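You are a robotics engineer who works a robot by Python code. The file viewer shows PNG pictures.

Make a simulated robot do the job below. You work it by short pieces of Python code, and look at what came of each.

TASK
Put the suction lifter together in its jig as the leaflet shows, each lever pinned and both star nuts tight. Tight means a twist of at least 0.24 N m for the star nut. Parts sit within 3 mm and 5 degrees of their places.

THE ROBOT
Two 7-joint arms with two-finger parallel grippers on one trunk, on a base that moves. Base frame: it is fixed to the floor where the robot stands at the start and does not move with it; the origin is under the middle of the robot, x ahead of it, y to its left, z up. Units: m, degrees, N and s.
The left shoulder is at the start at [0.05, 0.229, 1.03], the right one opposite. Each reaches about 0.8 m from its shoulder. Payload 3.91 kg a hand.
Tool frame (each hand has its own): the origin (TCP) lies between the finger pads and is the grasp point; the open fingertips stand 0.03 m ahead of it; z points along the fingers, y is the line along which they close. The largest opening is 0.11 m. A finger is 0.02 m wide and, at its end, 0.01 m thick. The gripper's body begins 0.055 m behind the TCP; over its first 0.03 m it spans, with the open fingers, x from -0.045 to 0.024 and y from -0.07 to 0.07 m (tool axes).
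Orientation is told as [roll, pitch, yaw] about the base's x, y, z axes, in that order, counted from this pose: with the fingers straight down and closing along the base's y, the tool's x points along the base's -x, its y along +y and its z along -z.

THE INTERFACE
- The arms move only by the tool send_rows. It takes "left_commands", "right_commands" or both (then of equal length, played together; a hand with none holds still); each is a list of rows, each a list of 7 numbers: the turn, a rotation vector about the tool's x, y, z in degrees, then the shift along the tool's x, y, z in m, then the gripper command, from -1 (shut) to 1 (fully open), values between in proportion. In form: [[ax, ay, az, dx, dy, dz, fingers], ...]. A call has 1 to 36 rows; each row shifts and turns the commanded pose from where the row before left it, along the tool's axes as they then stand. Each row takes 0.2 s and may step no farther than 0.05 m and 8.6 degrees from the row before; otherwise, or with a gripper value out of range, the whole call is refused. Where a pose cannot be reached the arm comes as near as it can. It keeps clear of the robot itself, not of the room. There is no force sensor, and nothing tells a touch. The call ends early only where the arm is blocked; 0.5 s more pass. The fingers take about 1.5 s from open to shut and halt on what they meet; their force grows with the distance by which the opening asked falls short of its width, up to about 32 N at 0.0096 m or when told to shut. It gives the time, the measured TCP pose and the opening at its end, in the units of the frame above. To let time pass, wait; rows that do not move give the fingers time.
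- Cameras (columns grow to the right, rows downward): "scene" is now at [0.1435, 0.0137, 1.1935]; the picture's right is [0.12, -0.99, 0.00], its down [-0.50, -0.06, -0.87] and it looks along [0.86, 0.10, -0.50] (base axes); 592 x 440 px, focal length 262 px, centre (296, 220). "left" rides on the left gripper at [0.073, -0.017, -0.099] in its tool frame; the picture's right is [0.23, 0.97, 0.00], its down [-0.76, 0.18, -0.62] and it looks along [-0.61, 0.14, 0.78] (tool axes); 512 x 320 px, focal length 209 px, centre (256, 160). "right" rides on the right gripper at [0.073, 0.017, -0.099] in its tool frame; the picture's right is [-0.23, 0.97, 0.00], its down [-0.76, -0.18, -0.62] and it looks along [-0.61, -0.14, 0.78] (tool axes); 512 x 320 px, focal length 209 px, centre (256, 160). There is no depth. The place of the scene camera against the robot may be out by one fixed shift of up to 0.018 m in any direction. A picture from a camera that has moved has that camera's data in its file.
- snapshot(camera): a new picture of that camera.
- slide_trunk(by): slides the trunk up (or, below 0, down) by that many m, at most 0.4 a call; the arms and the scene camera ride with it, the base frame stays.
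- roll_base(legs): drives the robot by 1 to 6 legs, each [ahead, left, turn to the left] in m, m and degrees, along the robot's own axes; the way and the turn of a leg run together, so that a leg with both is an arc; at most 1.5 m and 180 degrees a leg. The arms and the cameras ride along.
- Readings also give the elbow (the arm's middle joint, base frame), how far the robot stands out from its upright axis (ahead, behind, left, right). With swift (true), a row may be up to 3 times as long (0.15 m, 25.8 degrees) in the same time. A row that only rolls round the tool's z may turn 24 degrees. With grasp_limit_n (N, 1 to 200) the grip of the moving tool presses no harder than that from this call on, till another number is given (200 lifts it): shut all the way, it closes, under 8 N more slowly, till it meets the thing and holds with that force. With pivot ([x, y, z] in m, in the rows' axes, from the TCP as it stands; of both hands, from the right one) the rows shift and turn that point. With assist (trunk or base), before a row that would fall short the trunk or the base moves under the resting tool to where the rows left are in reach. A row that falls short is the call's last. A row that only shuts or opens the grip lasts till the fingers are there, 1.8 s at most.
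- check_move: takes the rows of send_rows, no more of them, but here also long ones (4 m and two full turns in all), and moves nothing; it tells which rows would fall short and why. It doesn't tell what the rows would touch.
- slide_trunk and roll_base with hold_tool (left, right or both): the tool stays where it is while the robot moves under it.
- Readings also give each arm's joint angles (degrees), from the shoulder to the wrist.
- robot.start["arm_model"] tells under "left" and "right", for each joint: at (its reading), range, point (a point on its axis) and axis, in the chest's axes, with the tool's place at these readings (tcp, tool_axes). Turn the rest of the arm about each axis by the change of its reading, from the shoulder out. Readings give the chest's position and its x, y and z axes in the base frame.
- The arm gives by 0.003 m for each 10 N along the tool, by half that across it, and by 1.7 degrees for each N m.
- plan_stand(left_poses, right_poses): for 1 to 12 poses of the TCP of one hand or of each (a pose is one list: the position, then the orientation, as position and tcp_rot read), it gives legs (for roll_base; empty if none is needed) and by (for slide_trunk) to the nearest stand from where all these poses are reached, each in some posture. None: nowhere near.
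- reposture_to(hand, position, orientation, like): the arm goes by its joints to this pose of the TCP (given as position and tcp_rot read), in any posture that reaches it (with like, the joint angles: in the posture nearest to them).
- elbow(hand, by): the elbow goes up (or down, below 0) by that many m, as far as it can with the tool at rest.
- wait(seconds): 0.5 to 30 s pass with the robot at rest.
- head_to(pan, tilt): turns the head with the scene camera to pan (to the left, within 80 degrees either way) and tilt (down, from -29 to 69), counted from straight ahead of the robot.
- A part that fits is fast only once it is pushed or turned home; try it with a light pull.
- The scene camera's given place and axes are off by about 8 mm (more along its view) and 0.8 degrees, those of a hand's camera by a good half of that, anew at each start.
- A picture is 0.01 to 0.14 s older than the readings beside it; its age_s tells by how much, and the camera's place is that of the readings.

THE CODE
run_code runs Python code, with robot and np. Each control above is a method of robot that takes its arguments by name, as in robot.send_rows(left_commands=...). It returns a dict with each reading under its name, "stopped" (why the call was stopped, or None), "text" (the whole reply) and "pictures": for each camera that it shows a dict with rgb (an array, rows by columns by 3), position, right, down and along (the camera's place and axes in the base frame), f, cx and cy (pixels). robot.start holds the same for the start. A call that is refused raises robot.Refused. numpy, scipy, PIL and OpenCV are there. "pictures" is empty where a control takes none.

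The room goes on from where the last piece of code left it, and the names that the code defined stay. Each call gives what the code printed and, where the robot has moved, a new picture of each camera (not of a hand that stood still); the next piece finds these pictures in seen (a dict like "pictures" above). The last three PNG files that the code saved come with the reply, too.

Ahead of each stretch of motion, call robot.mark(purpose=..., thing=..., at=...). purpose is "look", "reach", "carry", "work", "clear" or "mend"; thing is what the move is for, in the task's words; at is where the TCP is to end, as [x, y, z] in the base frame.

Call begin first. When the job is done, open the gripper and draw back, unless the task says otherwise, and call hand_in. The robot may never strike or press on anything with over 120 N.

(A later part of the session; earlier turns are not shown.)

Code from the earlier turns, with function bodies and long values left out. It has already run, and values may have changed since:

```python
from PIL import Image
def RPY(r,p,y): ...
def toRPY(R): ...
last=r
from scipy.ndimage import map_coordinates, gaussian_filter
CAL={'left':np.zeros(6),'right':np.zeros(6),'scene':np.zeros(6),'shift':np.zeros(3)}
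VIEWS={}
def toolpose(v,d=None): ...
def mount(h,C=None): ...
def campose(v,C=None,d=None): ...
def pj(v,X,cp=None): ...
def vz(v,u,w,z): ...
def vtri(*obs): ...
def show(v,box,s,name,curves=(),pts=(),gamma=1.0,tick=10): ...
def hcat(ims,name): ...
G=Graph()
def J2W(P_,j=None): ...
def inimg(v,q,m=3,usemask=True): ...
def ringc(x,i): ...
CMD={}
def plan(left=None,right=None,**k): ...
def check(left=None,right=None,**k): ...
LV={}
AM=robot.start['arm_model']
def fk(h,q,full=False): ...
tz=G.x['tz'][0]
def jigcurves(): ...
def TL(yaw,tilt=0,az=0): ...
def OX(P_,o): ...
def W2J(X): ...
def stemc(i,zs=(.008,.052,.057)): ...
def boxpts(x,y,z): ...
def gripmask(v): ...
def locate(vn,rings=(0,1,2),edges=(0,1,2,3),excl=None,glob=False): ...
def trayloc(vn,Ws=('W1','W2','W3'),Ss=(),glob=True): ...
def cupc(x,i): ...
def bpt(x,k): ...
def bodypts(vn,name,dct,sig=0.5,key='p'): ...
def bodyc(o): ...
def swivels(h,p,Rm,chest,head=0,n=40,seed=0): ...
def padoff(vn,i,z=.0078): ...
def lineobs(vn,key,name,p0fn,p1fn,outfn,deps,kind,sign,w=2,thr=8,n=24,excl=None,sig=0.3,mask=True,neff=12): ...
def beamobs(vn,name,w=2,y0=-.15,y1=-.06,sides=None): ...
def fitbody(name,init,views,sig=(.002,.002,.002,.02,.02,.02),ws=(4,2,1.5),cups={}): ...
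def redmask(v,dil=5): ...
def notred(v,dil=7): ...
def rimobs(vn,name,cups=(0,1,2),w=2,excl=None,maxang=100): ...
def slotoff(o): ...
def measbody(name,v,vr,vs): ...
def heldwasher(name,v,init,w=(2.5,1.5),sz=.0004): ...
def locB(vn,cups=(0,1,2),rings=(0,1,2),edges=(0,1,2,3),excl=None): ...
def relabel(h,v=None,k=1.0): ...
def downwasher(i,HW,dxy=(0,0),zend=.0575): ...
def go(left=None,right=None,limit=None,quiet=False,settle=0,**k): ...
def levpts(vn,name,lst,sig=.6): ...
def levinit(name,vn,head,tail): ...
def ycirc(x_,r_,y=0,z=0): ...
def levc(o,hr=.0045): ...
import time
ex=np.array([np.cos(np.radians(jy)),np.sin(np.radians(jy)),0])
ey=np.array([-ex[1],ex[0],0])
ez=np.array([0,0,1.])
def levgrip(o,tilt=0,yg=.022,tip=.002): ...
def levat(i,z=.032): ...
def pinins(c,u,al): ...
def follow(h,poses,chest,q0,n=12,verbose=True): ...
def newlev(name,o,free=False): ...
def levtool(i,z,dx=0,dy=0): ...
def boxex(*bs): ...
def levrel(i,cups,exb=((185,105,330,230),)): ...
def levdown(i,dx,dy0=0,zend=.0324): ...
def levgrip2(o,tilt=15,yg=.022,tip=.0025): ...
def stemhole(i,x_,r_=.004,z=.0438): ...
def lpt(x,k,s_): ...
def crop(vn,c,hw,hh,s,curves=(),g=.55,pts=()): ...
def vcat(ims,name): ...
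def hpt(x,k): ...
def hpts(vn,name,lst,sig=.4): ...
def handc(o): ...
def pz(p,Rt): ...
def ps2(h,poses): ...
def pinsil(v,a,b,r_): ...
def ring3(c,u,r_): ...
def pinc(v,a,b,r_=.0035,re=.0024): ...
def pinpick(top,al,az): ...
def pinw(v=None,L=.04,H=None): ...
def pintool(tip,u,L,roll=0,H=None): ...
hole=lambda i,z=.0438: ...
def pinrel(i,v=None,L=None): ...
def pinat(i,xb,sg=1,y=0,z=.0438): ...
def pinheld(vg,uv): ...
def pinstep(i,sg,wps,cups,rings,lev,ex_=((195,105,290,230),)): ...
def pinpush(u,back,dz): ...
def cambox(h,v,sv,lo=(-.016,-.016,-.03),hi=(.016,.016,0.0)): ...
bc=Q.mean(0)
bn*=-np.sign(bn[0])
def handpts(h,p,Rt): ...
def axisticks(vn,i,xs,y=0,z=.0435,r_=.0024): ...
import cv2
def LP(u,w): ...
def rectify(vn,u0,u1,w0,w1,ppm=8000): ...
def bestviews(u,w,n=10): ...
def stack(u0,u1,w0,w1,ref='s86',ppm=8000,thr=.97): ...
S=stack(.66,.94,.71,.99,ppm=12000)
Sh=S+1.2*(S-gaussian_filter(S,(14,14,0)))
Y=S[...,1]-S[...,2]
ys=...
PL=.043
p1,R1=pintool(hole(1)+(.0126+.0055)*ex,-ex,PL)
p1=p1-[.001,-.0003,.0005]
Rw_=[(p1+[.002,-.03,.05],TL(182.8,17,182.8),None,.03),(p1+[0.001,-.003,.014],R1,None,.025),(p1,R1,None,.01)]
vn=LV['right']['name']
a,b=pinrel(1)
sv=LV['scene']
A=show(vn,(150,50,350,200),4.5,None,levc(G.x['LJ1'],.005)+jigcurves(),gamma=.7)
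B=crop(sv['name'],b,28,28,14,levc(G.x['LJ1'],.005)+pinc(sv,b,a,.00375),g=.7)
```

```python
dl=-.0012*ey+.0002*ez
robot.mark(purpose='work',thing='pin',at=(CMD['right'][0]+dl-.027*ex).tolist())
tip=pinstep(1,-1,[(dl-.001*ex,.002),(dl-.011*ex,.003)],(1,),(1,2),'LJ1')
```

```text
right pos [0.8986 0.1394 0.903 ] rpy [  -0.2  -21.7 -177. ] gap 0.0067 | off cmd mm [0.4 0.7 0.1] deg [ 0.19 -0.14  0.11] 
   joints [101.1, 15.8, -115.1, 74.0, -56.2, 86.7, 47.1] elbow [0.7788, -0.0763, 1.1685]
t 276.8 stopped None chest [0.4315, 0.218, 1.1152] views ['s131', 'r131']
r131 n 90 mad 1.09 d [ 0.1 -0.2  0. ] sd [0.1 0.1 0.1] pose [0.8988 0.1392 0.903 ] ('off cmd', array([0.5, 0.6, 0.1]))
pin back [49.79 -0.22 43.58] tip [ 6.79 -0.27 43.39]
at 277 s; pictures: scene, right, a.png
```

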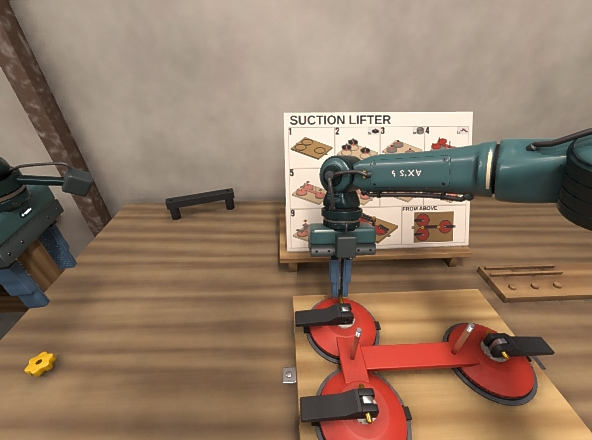

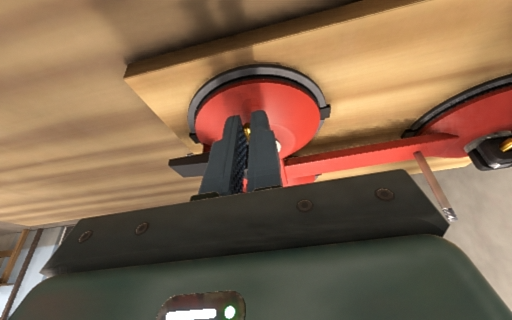

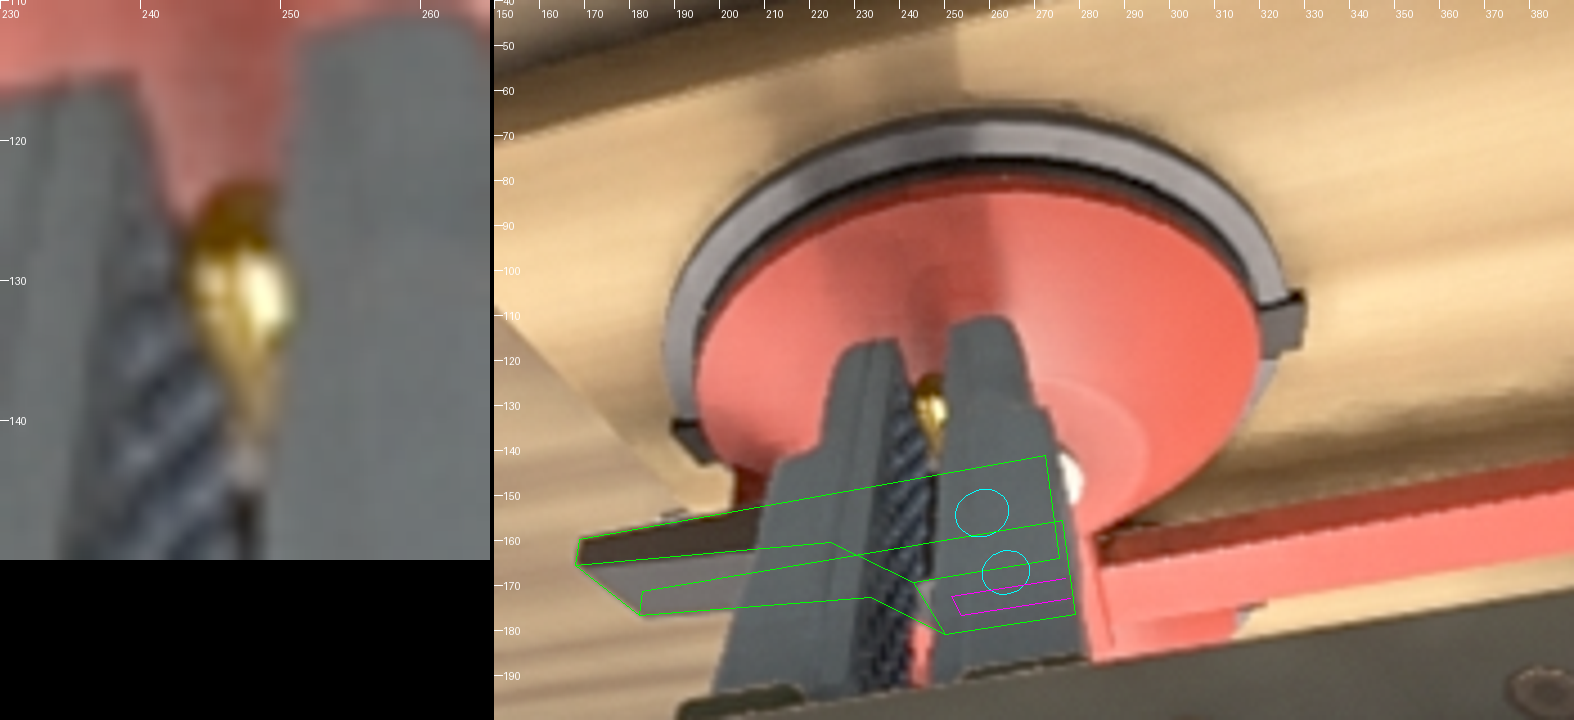

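```python
dl=.0002*ey+.0001*ez
tip=pinstep(1,-1,[(dl-.003*ex,.003),(dl-.0175*ex,.003)],(1,),(1,2),'LJ1')
t,Rt=toolpose(LV['right']);print('finger corner',((W2J(t+Rt@[-.01,0,.031])-ringc(G.x,1))*1000).round(1))
```

```text
right pos [0.881  0.1383 0.9037] rpy [  -0.2  -21.8 -177. ] gap 0.0067 | off cmd mm [0.3 0.3 0.7] deg [ 0.23 -0.1   0.13] 
   joints [102.0, 17.7, -115.1, 79.6, -56.5, 85.0, 50.1] elbow [0.7774, -0.0866, 1.1696]
t 278.9 stopped None chest [0.4315, 0.2179, 1.1152] views ['s132', 'r132']
r132 n 82 mad 0.86 d [ 0.3  0.5 -0.6] sd [0.1 0.1 0.1] pose [0.8813 0.1388 0.9031] ('off cmd', array([0.6, 0.8, 0.1]))
pin back [32.32  0.19 43.7 ] tip [-10.68   0.02  43.63]
finger corner [17.8  0.1 41.8]
at 279 s; pictures: scene, right, a.png
```

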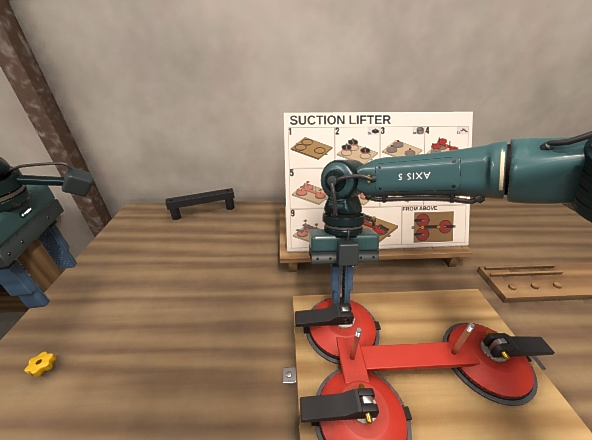

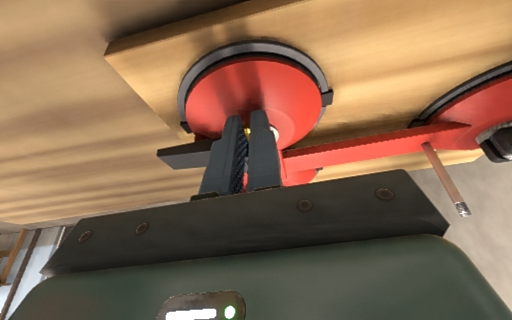

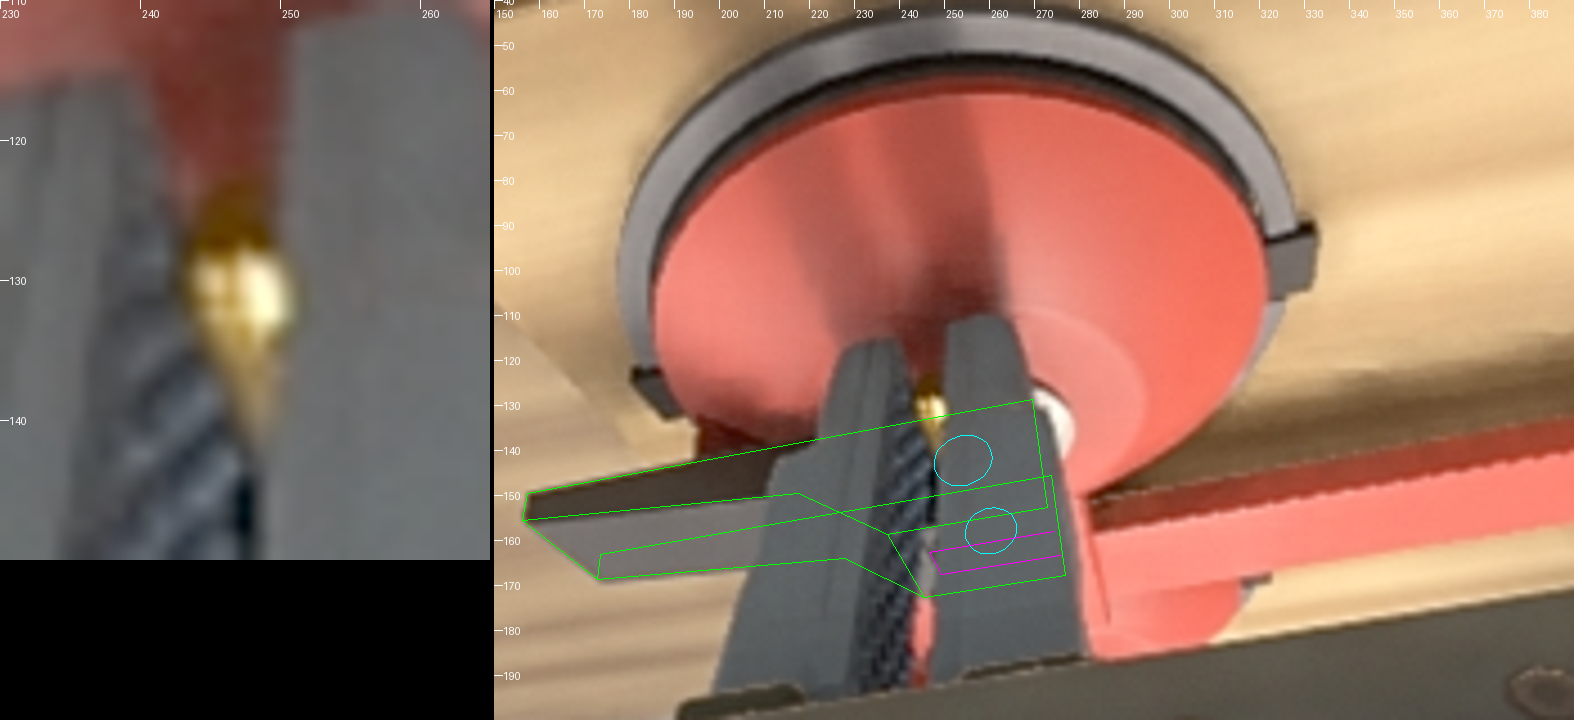

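```python
pinpush(-ex,.0048,.0009)
vn=LV['right']['name'];locB(vn,rings=(1,2),excl=boxex((195,105,290,230)));v=LV['right']
t,Rt=toolpose(v);print('finger corner',((W2J(t+Rt@[-.01,0,.031])-ringc(G.x,1))*1000).round(1))
sv=LV['scene'];locate(sv['name'],rings=(0,1,2),excl=notred(sv,3))
ims=[crop(sv['name'],J2W(ringc(G.x,i)+[-.015,0,.0435]),15,17,19,axisticks(0,i,(-.020,-.022,-.024),0),g=.9) for i in(1,0,2)]
hcat(ims,'a.png')
```

```text
right pos [0.8862 0.1388 0.9039] rpy [  -0.2  -21.8 -177. ] gap 0.0002 | off cmd mm [0.7 0.6 0. ] deg [ 0.2  -0.09  0.11] 
   joints [102.4, 16.8, -116.2, 78.0, -55.5, 84.9, 48.9] elbow [0.7784, -0.0827, 1.1738]
t 283.1 stopped None chest [0.4329, 0.2193, 1.1164] views ['s136', 'r136']
r136 n 85 mad 0.85 d [-0.1  0.5 -0.1] sd [0.1 0.1 0.1] pose [0.886  0.1393 0.9038] ('off cmd', array([ 0.5,  1. , -0.1]))
finger corner [22.5  0.4 42.5]
s136 n 181 mad 0.38 d [-0.   0.9 -1.2] sd [0.4 0.4 0.4] pose [0.5725 0.2197 1.269 ]
at 283 s; pictures: scene, right, a.png
```

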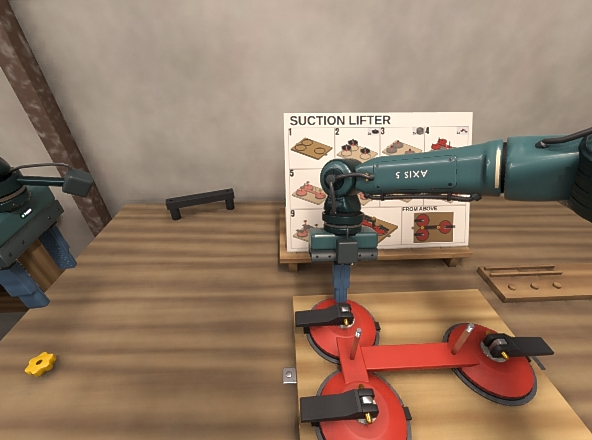

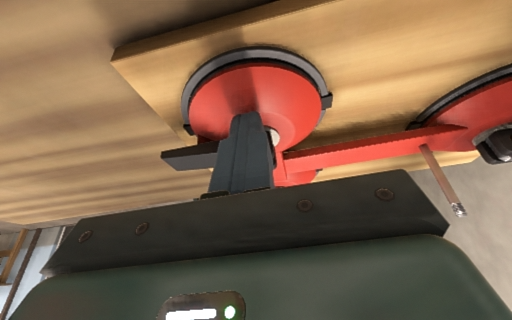

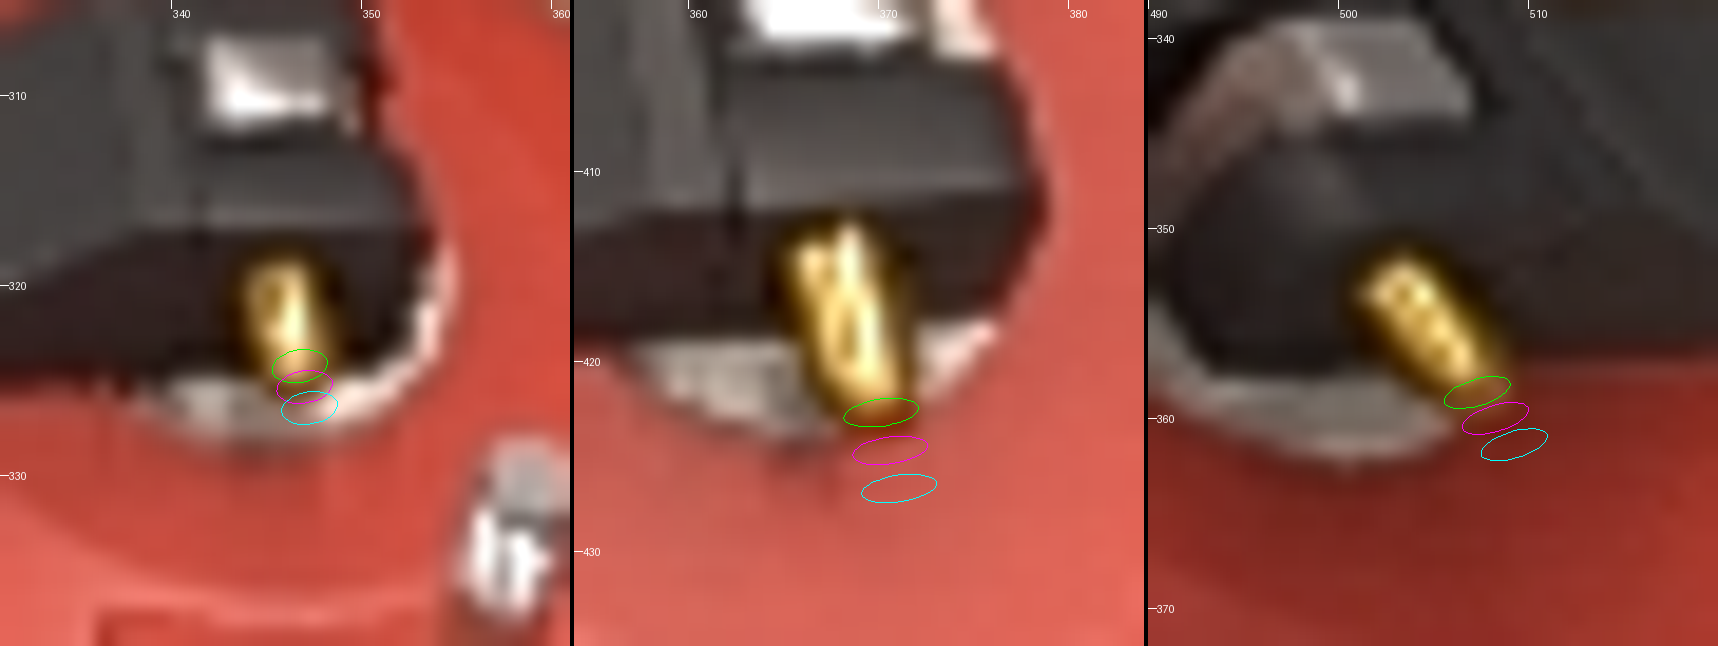

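```python
PP_=np.array([LP(.66+.28*a/1414,.71+.28*b/1014) for a,b in((398,316),(396,695),(1030,505))]);print(PP_)
msk=gripmask(VIEWS['r136']);from scipy.ndimage import binary_dilation
msk=binary_dilation(msk,iterations=8)
rs=np.random.RandomState(0);res=[];mt,mR=mount('right',CAL);v=VIEWS['r136']
dw=(LP(.8,.86)-LP(.8,.85));dw/=np.linalg.norm(dw)
for k in range(60000):
    yaw=rs.uniform(-135,-50);tl=rs.uniform(0,20);az=rs.uniform(-180,180);p=rs.uniform([.9,-.15,.915],[1.03,.05,1.0]);Rt=TL(yaw,tl,az)
    cam,body=handpts('right',p,Rt);tips=p+np.array([[a,b,.031] for a in(-.01,.01) for b in(-.012,.012)])@Rt.T
    if min(((cam-bc)@bn).min(),((body-bc)@bn).min(),((tips-bc)@bn).min())<.03: continue
    if tips[:,2].min()<.89 and tips[:,0].max()>.975: continue
    cp=(p+Rt@mt,Rt@mR);q=pj(v,PP_,cp)
    if (((PP_-cp[0])@cp[1])[:,2]<.03).any() or q[:,0].min()<20 or q[:,0].max()>492 or q[:,1].min()<20 or q[:,1].max()>300: continue
    if msk[q[:,1].astype(int),q[:,0].astype(int)].any(): continue
    s=np.linalg.norm(pj(v,PP_+.001*dw,cp)-q,axis=1);res.append((s.mean(),yaw,tl,az,p,q,s))
res.sort(key=lambda a:-a[0])
for r_ in res[:6]+[r_ for r_ in res if r_[2]<6][:4]: print(np.round(r_[:4],1),r_[4].round(3),r_[5].round().tolist(),r_[6].round(2))
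```

```text
[[ 1.0556 -0.0702  0.9261]
 [ 1.0399 -0.071   0.8988]
 [ 1.0505 -0.1234  0.9127]]
[   2.7 -121.6    7.1 -179.6] [ 0.952 -0.057  0.919] [[488.0, 35.0], [403.0, 47.0], [478.0, 123.0]] [3.75 1.9  2.41]
[   2.7 -102.8    7.9  161.9] [ 0.954 -0.091  0.917] [[487.0, 35.0], [400.0, 42.0], [441.0, 142.0]] [3.84 1.97 2.14]
[   2.6 -104.8   15.7 -130.3] [ 0.953 -0.092  0.927] [[492.0, 30.0], [404.0, 21.0], [434.0, 118.0]] [3.72 2.06 1.97]
[   2.6 -108.9    3.6 -175.6] [ 0.95  -0.081  0.918] [[480.0, 27.0], [396.0, 38.0], [446.0, 126.0]] [3.67 1.95 2.12]
[   2.6 -116.3   11.3   63.2] [ 0.942 -0.056  0.918] [[481.0, 28.0], [404.0, 55.0], [475.0, 124.0]] [3.46 1.91 2.33]
[   2.6 -120.4    3.1 -115.7] [ 0.952 -0.063  0.917] [[468.0, 22.0], [388.0, 39.0], [457.0, 110.0]] [3.57 1.89 2.22]
[   2.6 -108.9    3.6 -175.6] [ 0.95  -0.081  0.918] [[480.0, 27.0], [396.0, 38.0], [446.0, 126.0]] [3.67 1.95 2.12]
[   2.6 -120.4    3.1 -115.7] [ 0.952 -0.063  0.917] [[468.0, 22.0], [388.0, 39.0], [457.0, 110.0]] [3.57 1.89 2.22]
[   2.5 -111.6    3.8   -0.4] [ 0.941 -0.062  0.915] [[489.0, 39.0], [407.0, 53.0], [458.0, 126.0]] [3.45 1.99 2.12]
[   2.4 -122.2    1.   145.4] [ 0.95  -0.042  0.919] [[482.0, 52.0], [405.0, 64.0], [475.0, 126.0]] [3.29 1.81 2.23]
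at 283 s; pictures: none, as the robot has not moved
```

```python
p0=CMD['right'][0].copy()
pl=np.array([.945,-.065,.922]);Rl=RPY(0,0,-113)
Rw_=[(p0+.008*ex+.006*ez,None,None,.012),(np.array([.905,.08,.935]),TL(-163,12,183),None),(pl,Rl,None)]
check(right=Rw_)
for p,Rt,_ in plan(right=Rw_)['right']:
    cam,body=handpts('right',p,Rt);print(round(min(((cam-bc)@bn).min(),((body-bc)@bn).min()),3),end=' ')
robot.mark(purpose='look',thing='leaflet',at=pl.tolist())
go(right=Rw_,settle=1)
Image.fromarray(rectify(LV['right']['name'],.66,.94,.71,.99,12000)).save('a.png')
```

```text
12 rows: every row is in reach
0.041 0.042 0.055 0.066 0.065 0.066 0.067 0.07 0.07 0.064 0.058 0.056 right pos [ 0.9446 -0.0648  0.9223] rpy [   0.     0.1 -113.1] gap 0.0002 | off cmd mm [-0.4  0.2  0.3] deg [ 0.06 -0.04 -0.11] 
   joints [106.3, 47.6, -114.6, 88.2, -78.4, 78.1, -29.8] elbow [0.6995, -0.2262, 1.1721]
t 286.3 stopped None chest [0.4329, 0.2193, 1.1162] views ['s137', 'r137']
at 286 s; pictures: scene, right, a.png
```

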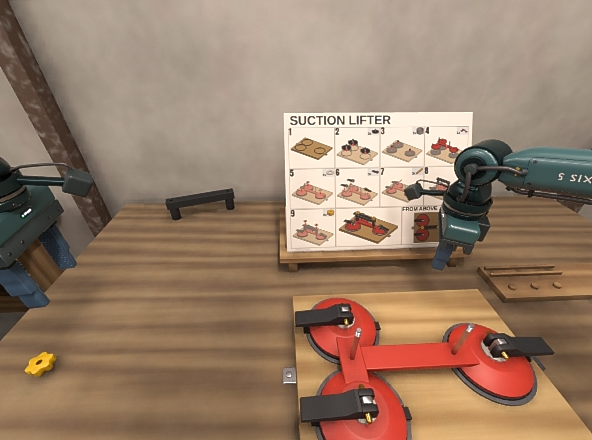

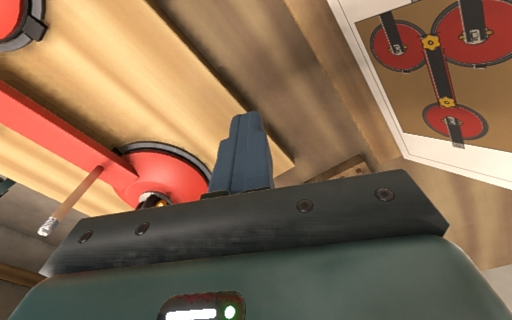

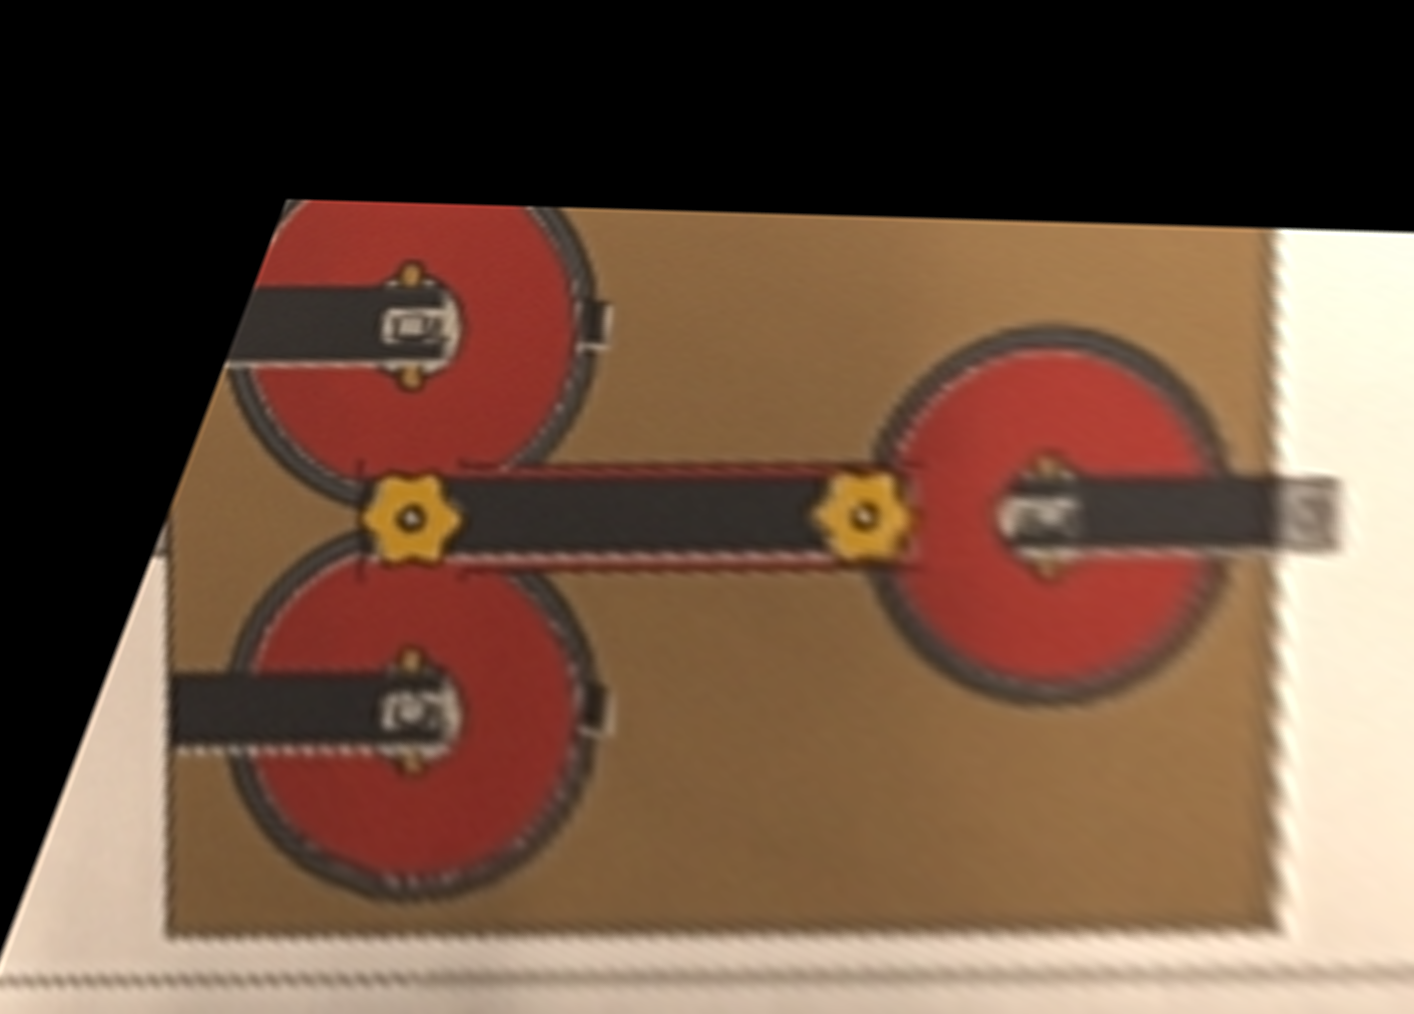

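```python
o=G.x['H0'];hy=np.degrees(o[5]);print(last['robot x, y, heading'],last['stands out'])
for t,yo in((0,0),(15,0),(25,0),(25,.02),(35,.02)):
    for yaw in(hy+90,hy-90):
        Rt=TL(yaw,t,hy-90);c=OX([0,yo,.045],o);print(t,yo,round(yaw),ps2('left',[pz(c-.024*Rt[:,2],Rt)]))
for x in(1.12,1.16,1.18,1.20,1.22):
    for y in(.35,.5): print(x,y,ps2('left',[[x,y,.89,0,0,hy+90]]))
vcat([crop('s137',OX([0,0,.03],o),50,20,12,handc(o)),crop('s137',OX([0,0,.03],o),50,20,12)],'a.png')
```

```text
[0.4283, 0.2158, -0.1] [0.582, 0.295, 0.583, 0.517]
0 0 111 (None, None)
0 0 -69 (None, None)
15 0 111 (None, None)
15 0 -69 (None, None)
25 0 111 (None, None)
25 0 -69 (None, None)
25 0.02 111 (None, None)
25 0.02 -69 (None, None)
35 0.02 111 (None, None)
35 0.02 -69 (None, None)
1.12 0.35 ([[0.0, 0.15, 0.0], [0.0, 0.0, -90.0]], -0.2)
1.12 0.5 ([[-0.075, 0.15, 0.0], [0.0, 0.0, -60.0]], 0.0)
1.16 0.35 ([[0.0, 0.15, 0.0], [0.0, 0.0, -90.0]], -0.2)
1.16 0.5 ([[0.0, 0.15, 0.0], [0.0, 0.0, -90.0]], -0.2)
1.18 0.35 ([[0.0, 0.15, 0.0], [0.0, 0.0, -90.0]], -0.2)
1.18 0.5 ([[0.0, 0.15, 0.0], [0.0, 0.0, -90.0]], -0.2)
1.2 0.35 ([[0.0, 0.15, 0.0], [0.0, 0.0, -90.0]], -0.2)
1.2 0.5 (None, None)
1.22 0.35 (None, None)
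1.22 0.5 (None, None)
at 286 s; pictures: scene, a.png
```

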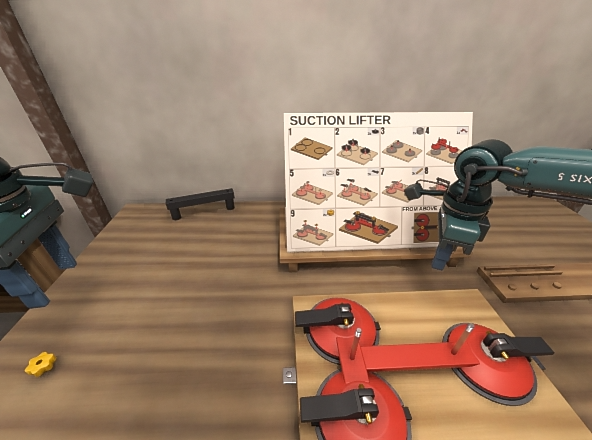

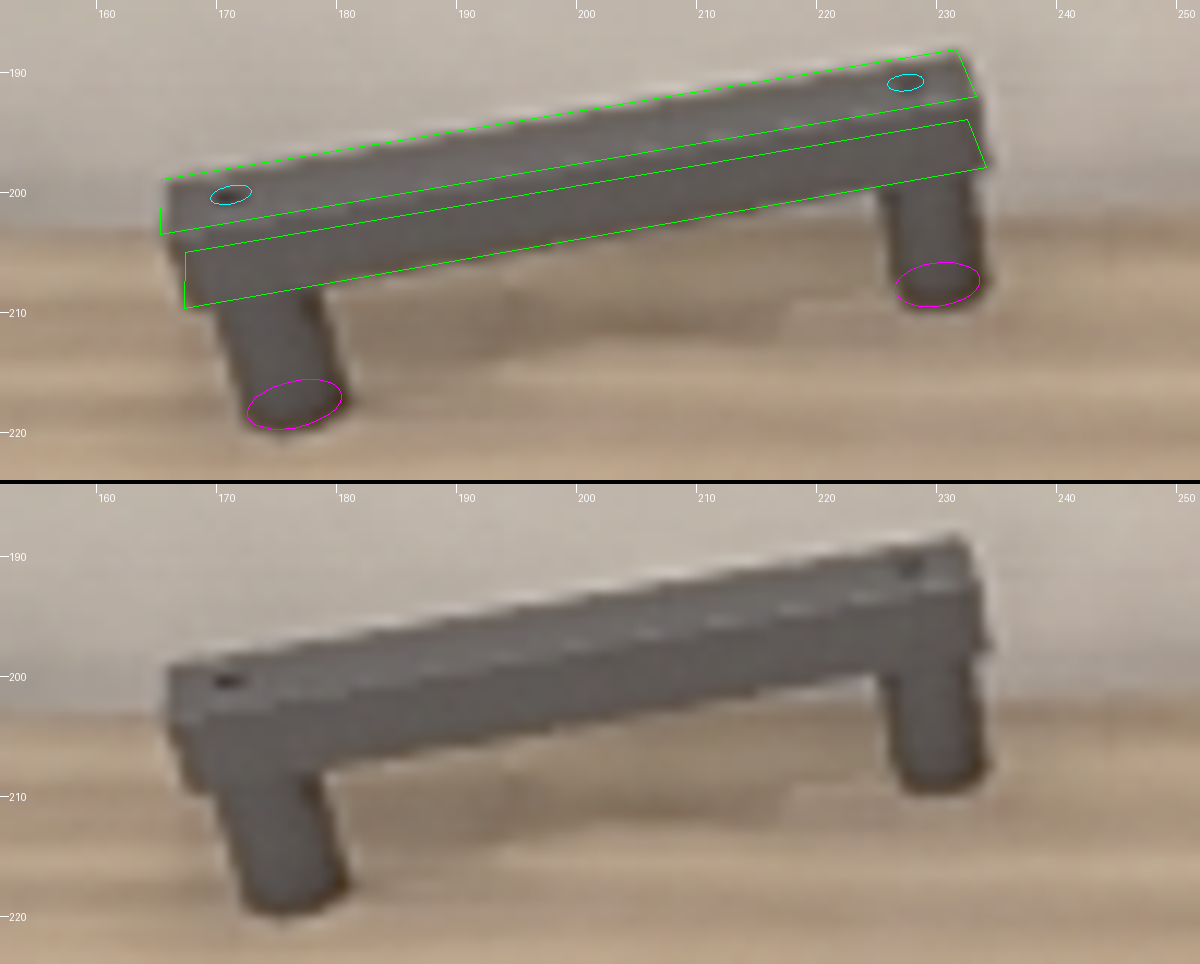

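```python
def big(vn,s=1.6,g=.7): 
    v=VIEWS[vn];H,W=v['rgb'].shape[:2];return show(vn,(0,0,W,H),s,None,gamma=g,tick=50)
hcat([big('s0',1.5),big('s0b',1.5)],'a.png')
vcat([hcat([big('l0',1.7),big('r0',1.7)],'t.png'),hcat([big('l129',1.7),big('l12',1.7)],'t.png')],'b.png')
m=AM['left'];print(np.round(m['pt'],4),np.round(m['ax'],3),m['at'])
for q4 in(2,10,20,30):
    t,Rt,ps_,axs=fk('left',[90,0,-90,q4,-90,90,0],True);print(q4,np.round(ps_[[0,1,3,5]],3).tolist(),np.linalg.norm(ps_[5]-ps_[1]).round(4),t.round(3))
```

```text
[[0.05   0.1646 0.    ]
 [0.05   0.229  0.    ]
 [0.1198 0.254  0.0562]
 [0.2896 0.2937 0.1868]
 [0.3704 0.2684 0.2363]
 [0.5312 0.1776 0.323 ]
 [0.5312 0.1776 0.268 ]] [[ 0.    -1.     0.   ]
 [-0.627  0.     0.779]
 [-0.75  -0.269 -0.604]
 [ 0.559  0.229 -0.797]
 [-0.788  0.445 -0.425]
 [ 0.491  0.871  0.   ]
 [-0.     0.     1.   ]] [128.85, 15.62, -103.78, 43.24, -61.66, 115.16, -150.53]
2 [[0.05, 0.165, 0.0], [0.05, 0.229, 0.0], [0.36, 0.209, -0.0], [0.66, 0.218, -0.0]] 0.6106 [ 0.66   0.218 -0.19 ]
10 [[0.05, 0.165, 0.0], [0.05, 0.229, 0.0], [0.36, 0.209, -0.0], [0.659, 0.177, -0.0]] 0.6112 [ 0.659  0.177 -0.19 ]
20 [[0.05, 0.165, 0.0], [0.05, 0.229, 0.0], [0.36, 0.209, -0.0], [0.649, 0.125, -0.0]] 0.6077 [ 0.649  0.125 -0.19 ]
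30 [[0.05, 0.165, 0.0], [0.05, 0.229, 0.0], [0.36, 0.209, -0.0], [0.63, 0.076, -0.0]] 0.5996 [ 0.63   0.076 -0.19 ]
at 286 s; pictures: a.png, t.png, b.png
```

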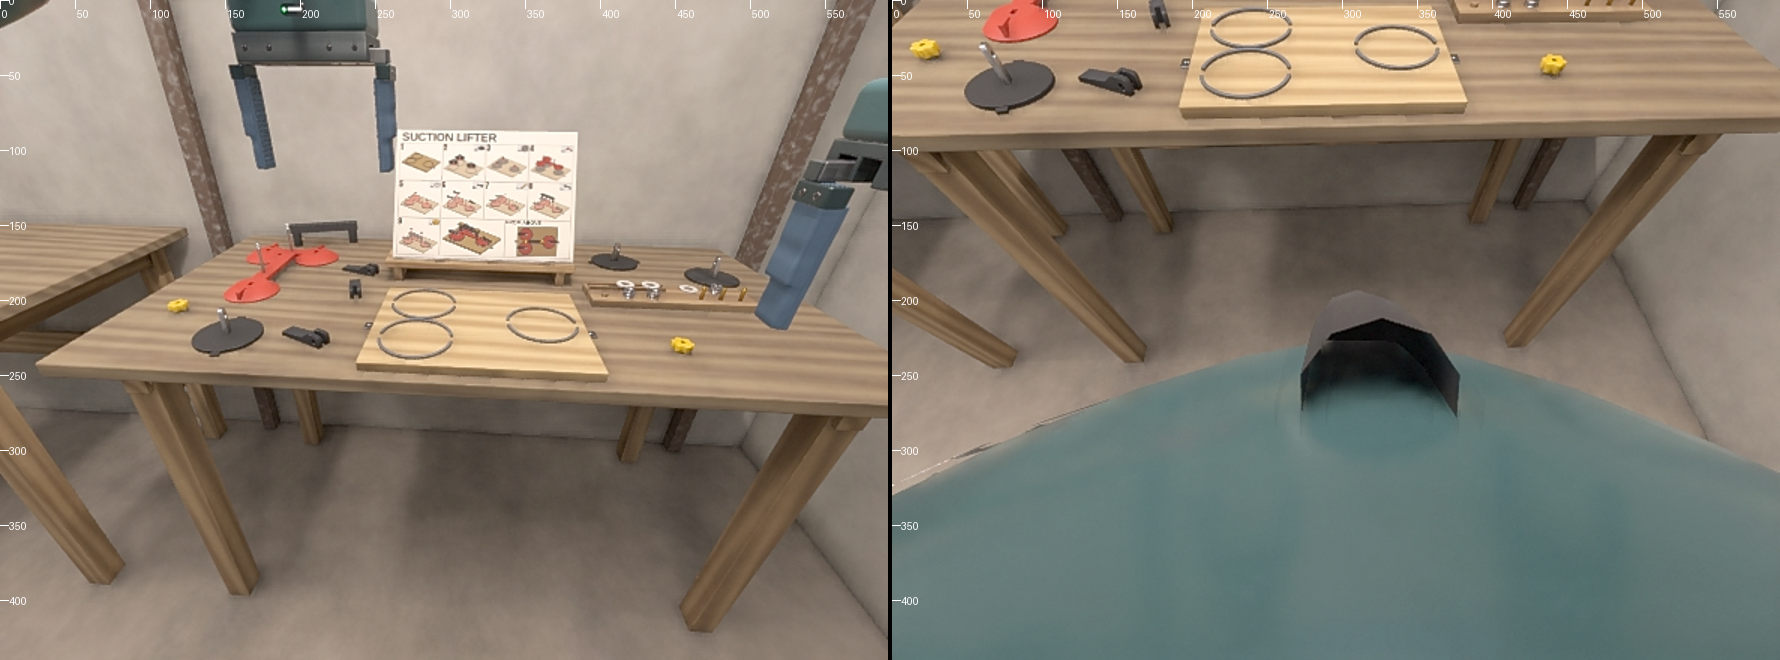

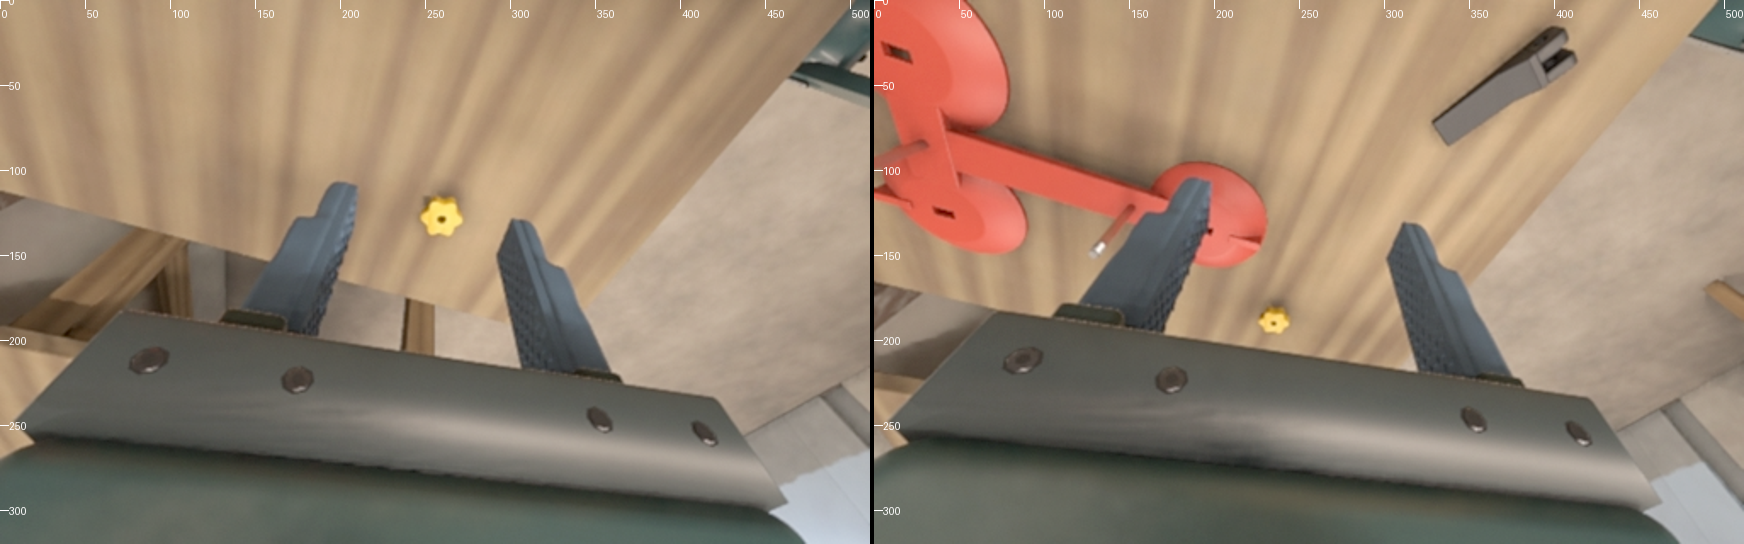

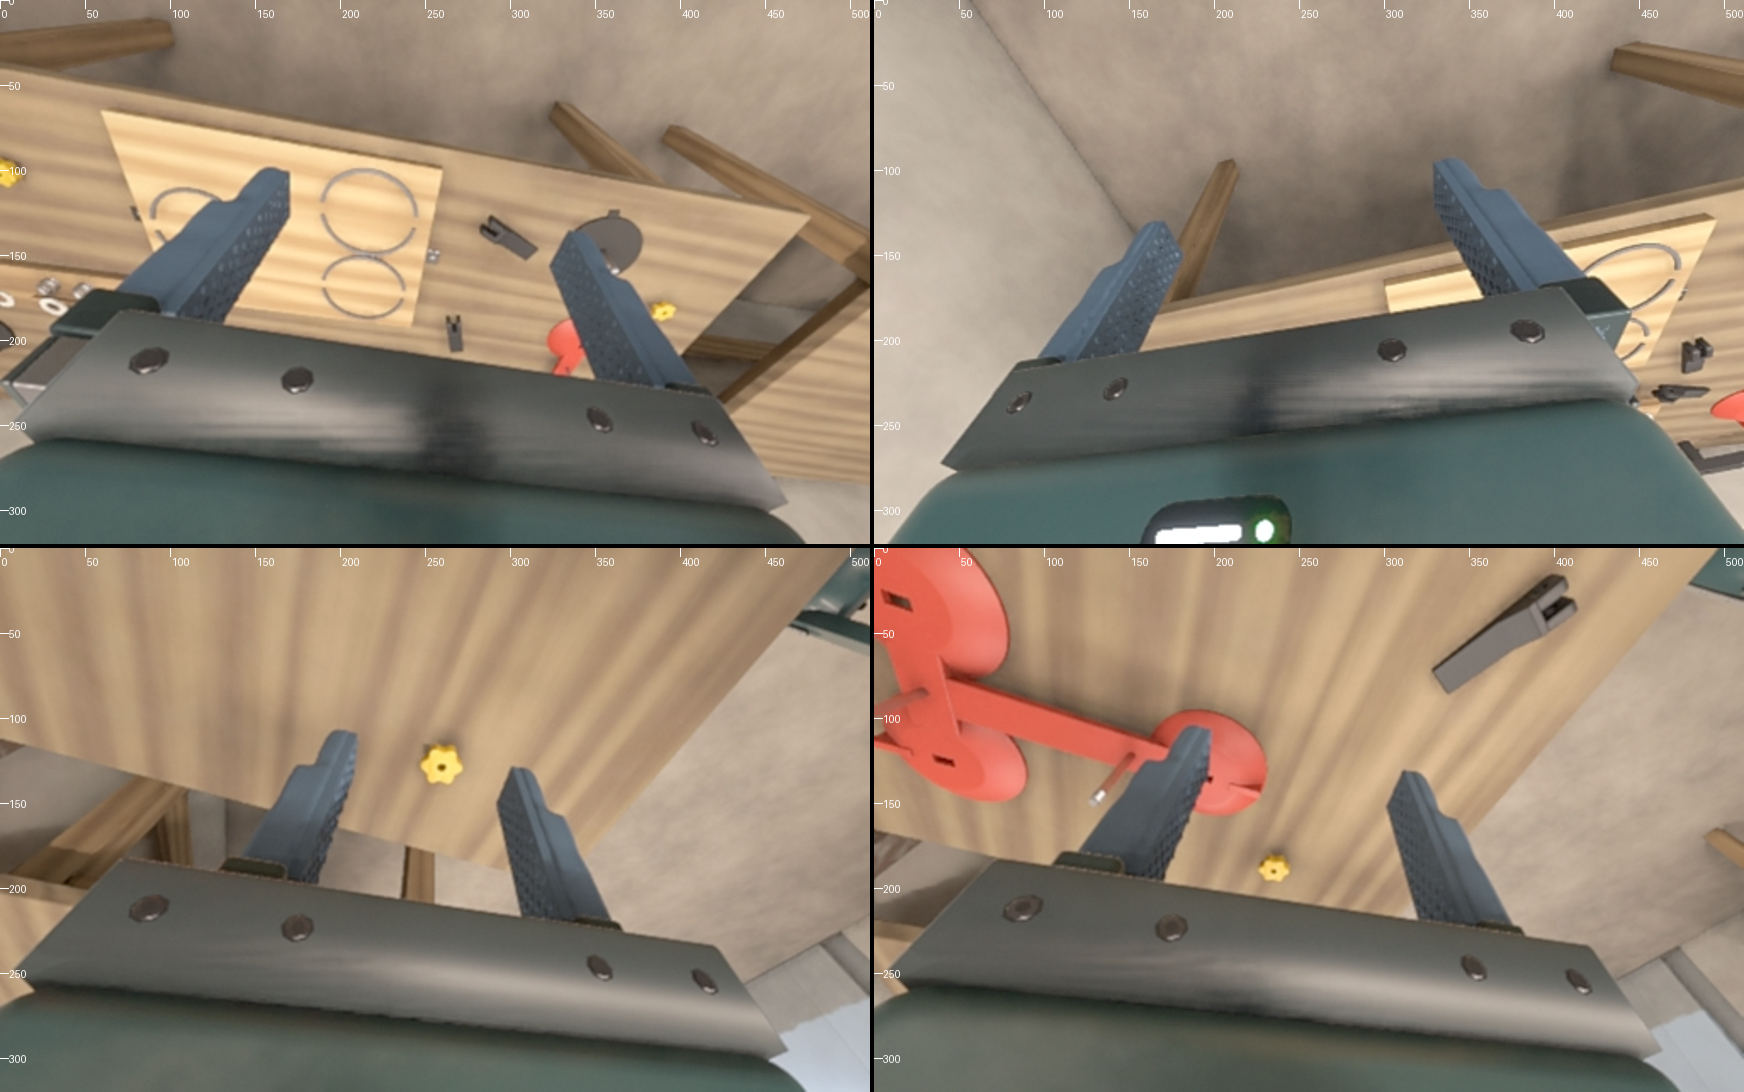

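```python
v=VIEWS['s0']
for nm,q in(('FL a',(155,396)),('FL b',(167,397)),('FL c',(173,382)),('FR a',(456,420)),('FR b',(473,421)),('other a',(62,389)),('other b',(83,378))): print(nm,vz(v,*q,0).round(3))
for nm,q in(('corner',(26,243.5)),('edge',(300,256.5)),('edge',(590,270)),('backL',(163,160))): print(nm,vz(v,*q,tz).round(3))
print(vz(VIEWS['l0'],477,126.5,tz),vz(VIEWS['l129'],470,40,tz),vz(VIEWS['l129'],348,177,tz))
print('leg top',vtri(('s0',92,256),('s0b',22,103)))
hcat([show('l95',(330,40,512,230),4.5,None,gamma=.6,tick=20),show('l100',(330,90,512,320),4,None,gamma=.6,tick=20)],'a.png')
out=[]
for k,v in VIEWS.items():
    if k[0]=='s': continue
    n=int(k[1:]) if k[1:].isdigit() else 0
    sv=VIEWS.get('s%d'%n)
    if sv is None: continue
    b=campose(sv)[0]-[.14,0,0];X=np.array([[b[0]+dx,b[1]+dy,z] for dx in(-.2,0,.15) for dy in(-.25,0,.25) for z in(.2,.5,.8)])
    t,Rc=campose(v);ok=(((X-t)@Rc)[:,2]>.05)&inimg(v,pj(v,X),3,True)
    s=(tz-t[2])/(X[:,2]-t[2]);ok&=(t[0]+s*(X[:,0]-t[0])<.6)
    out.append((ok.sum(),k))
print(sorted(out,reverse=True)[:8])
```

```text
FL a [0.647 0.66  0.   ]
FL b [0.65  0.608 0.   ]
FL c [0.71  0.615 0.   ]
FR a [ 0.706 -0.56   0.   ]
FR b [ 0.71  -0.625  0.   ]
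other a [0.626 1.067 0.   ]
other b [0.678 1.016 0.   ]
corner [0.579 0.72  0.82 ]
edge [0.611 0.06  0.82 ]
edge [ 0.644 -0.564  0.82 ]
backL [1.244 0.76  0.82 ]
[0.5808 0.7282 0.8196] [0.5971 0.4306 0.8196] [0.5896 0.6677 0.8196]
leg top (array([0.5804, 0.5568, 0.7965]), [0.0009, 0.0009])
[(np.int64(7), 'l95'), (np.int64(7), 'l104'), (np.int64(6), 'l97'), (np.int64(6), 'l96'), (np.int64(5), 'l59'), (np.int64(4), 'r77'), (np.int64(4), 'r76'), (np.int64(4), 'l7')]
at 286 s; pictures: a.png
```

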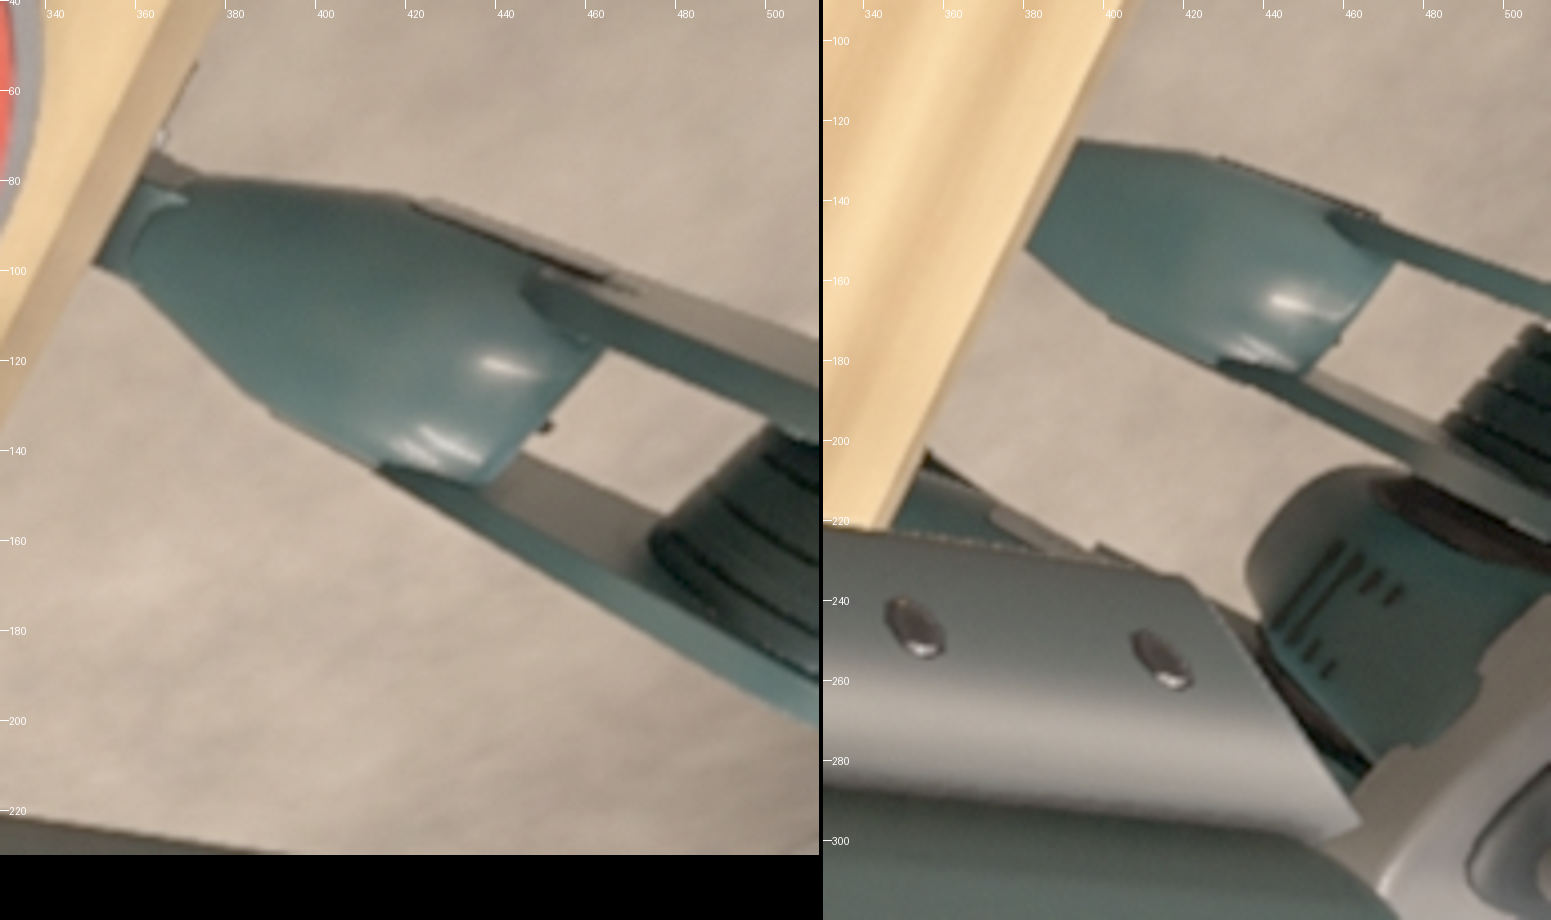

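```python
o=G.x['H0'];hy=np.degrees(o[5]);t0=time.time()
for t,yo in((0,0),(20,.01),(35,.02),(50,.02)):
    for yaw in(hy+90,hy-90):
        Rt=TL(yaw,t,hy-90);c=OX([0,yo,.045],o);print('R',t,yo,round(yaw),ps2('right',[pz(c-.024*Rt[:,2],Rt)]))
print(time.time()-t0)
print(robot.plan_stand(left_poses=[[1.18,.5,.89,0,0,hy+90]]).keys())
for z in(.89,1.0,):
  for x in(1.18,1.20,1.22,1.24):
    print(x,z,[ps2('left',[[x,y,z,0,0,hy+90]]) for y in(0,.2)])
```

```text
R 0 0 111 (None, None)
R 0 0 -69 (None, None)
R 20 0.01 111 (None, None)
R 20 0.01 -69 (None, None)
R 35 0.02 111 (None, None)
R 35 0.02 -69 (None, None)
R 50 0.02 111 (None, None)
R 50 0.02 -69 (None, None)
4.47702431678772
dict_keys(['stopped', 'text', 'legs', 'by', 'pictures'])
1.18 0.89 [([[0.0, -0.225, 0.0], [0.0, 0.0, -90.0]], 0.0), ([[0.0, 0.0, -90.0]], -0.2)]
1.2 0.89 [([[0.0, -0.225, 0.0], [0.0, 0.0, -90.0]], 0.0), ([[0.0, 0.0, -90.0]], -0.2)]
1.22 0.89 [([[0.0, -0.225, 0.0], [0.0, 0.0, -90.0]], 0.0), (None, None)]
1.24 0.89 [(None, None), (None, None)]
1.18 1.0 [([[0.0, -0.225, 0.0], [0.0, 0.0, -90.0]], 0.0), ([[0.0, -0.225, 0.0], [0.0, 0.0, -90.0]], 0.1)]
1.2 1.0 [([[0.0, -0.225, 0.0], [0.0, 0.0, -90.0]], 0.0), (None, None)]
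1.22 1.0 [([[0.0, -0.225, 0.0], [0.0, 0.0, -90.0]], 0.0), (None, None)]
1.24 1.0 [(None, None), (None, None)]
at 286 s; pictures: scene
```

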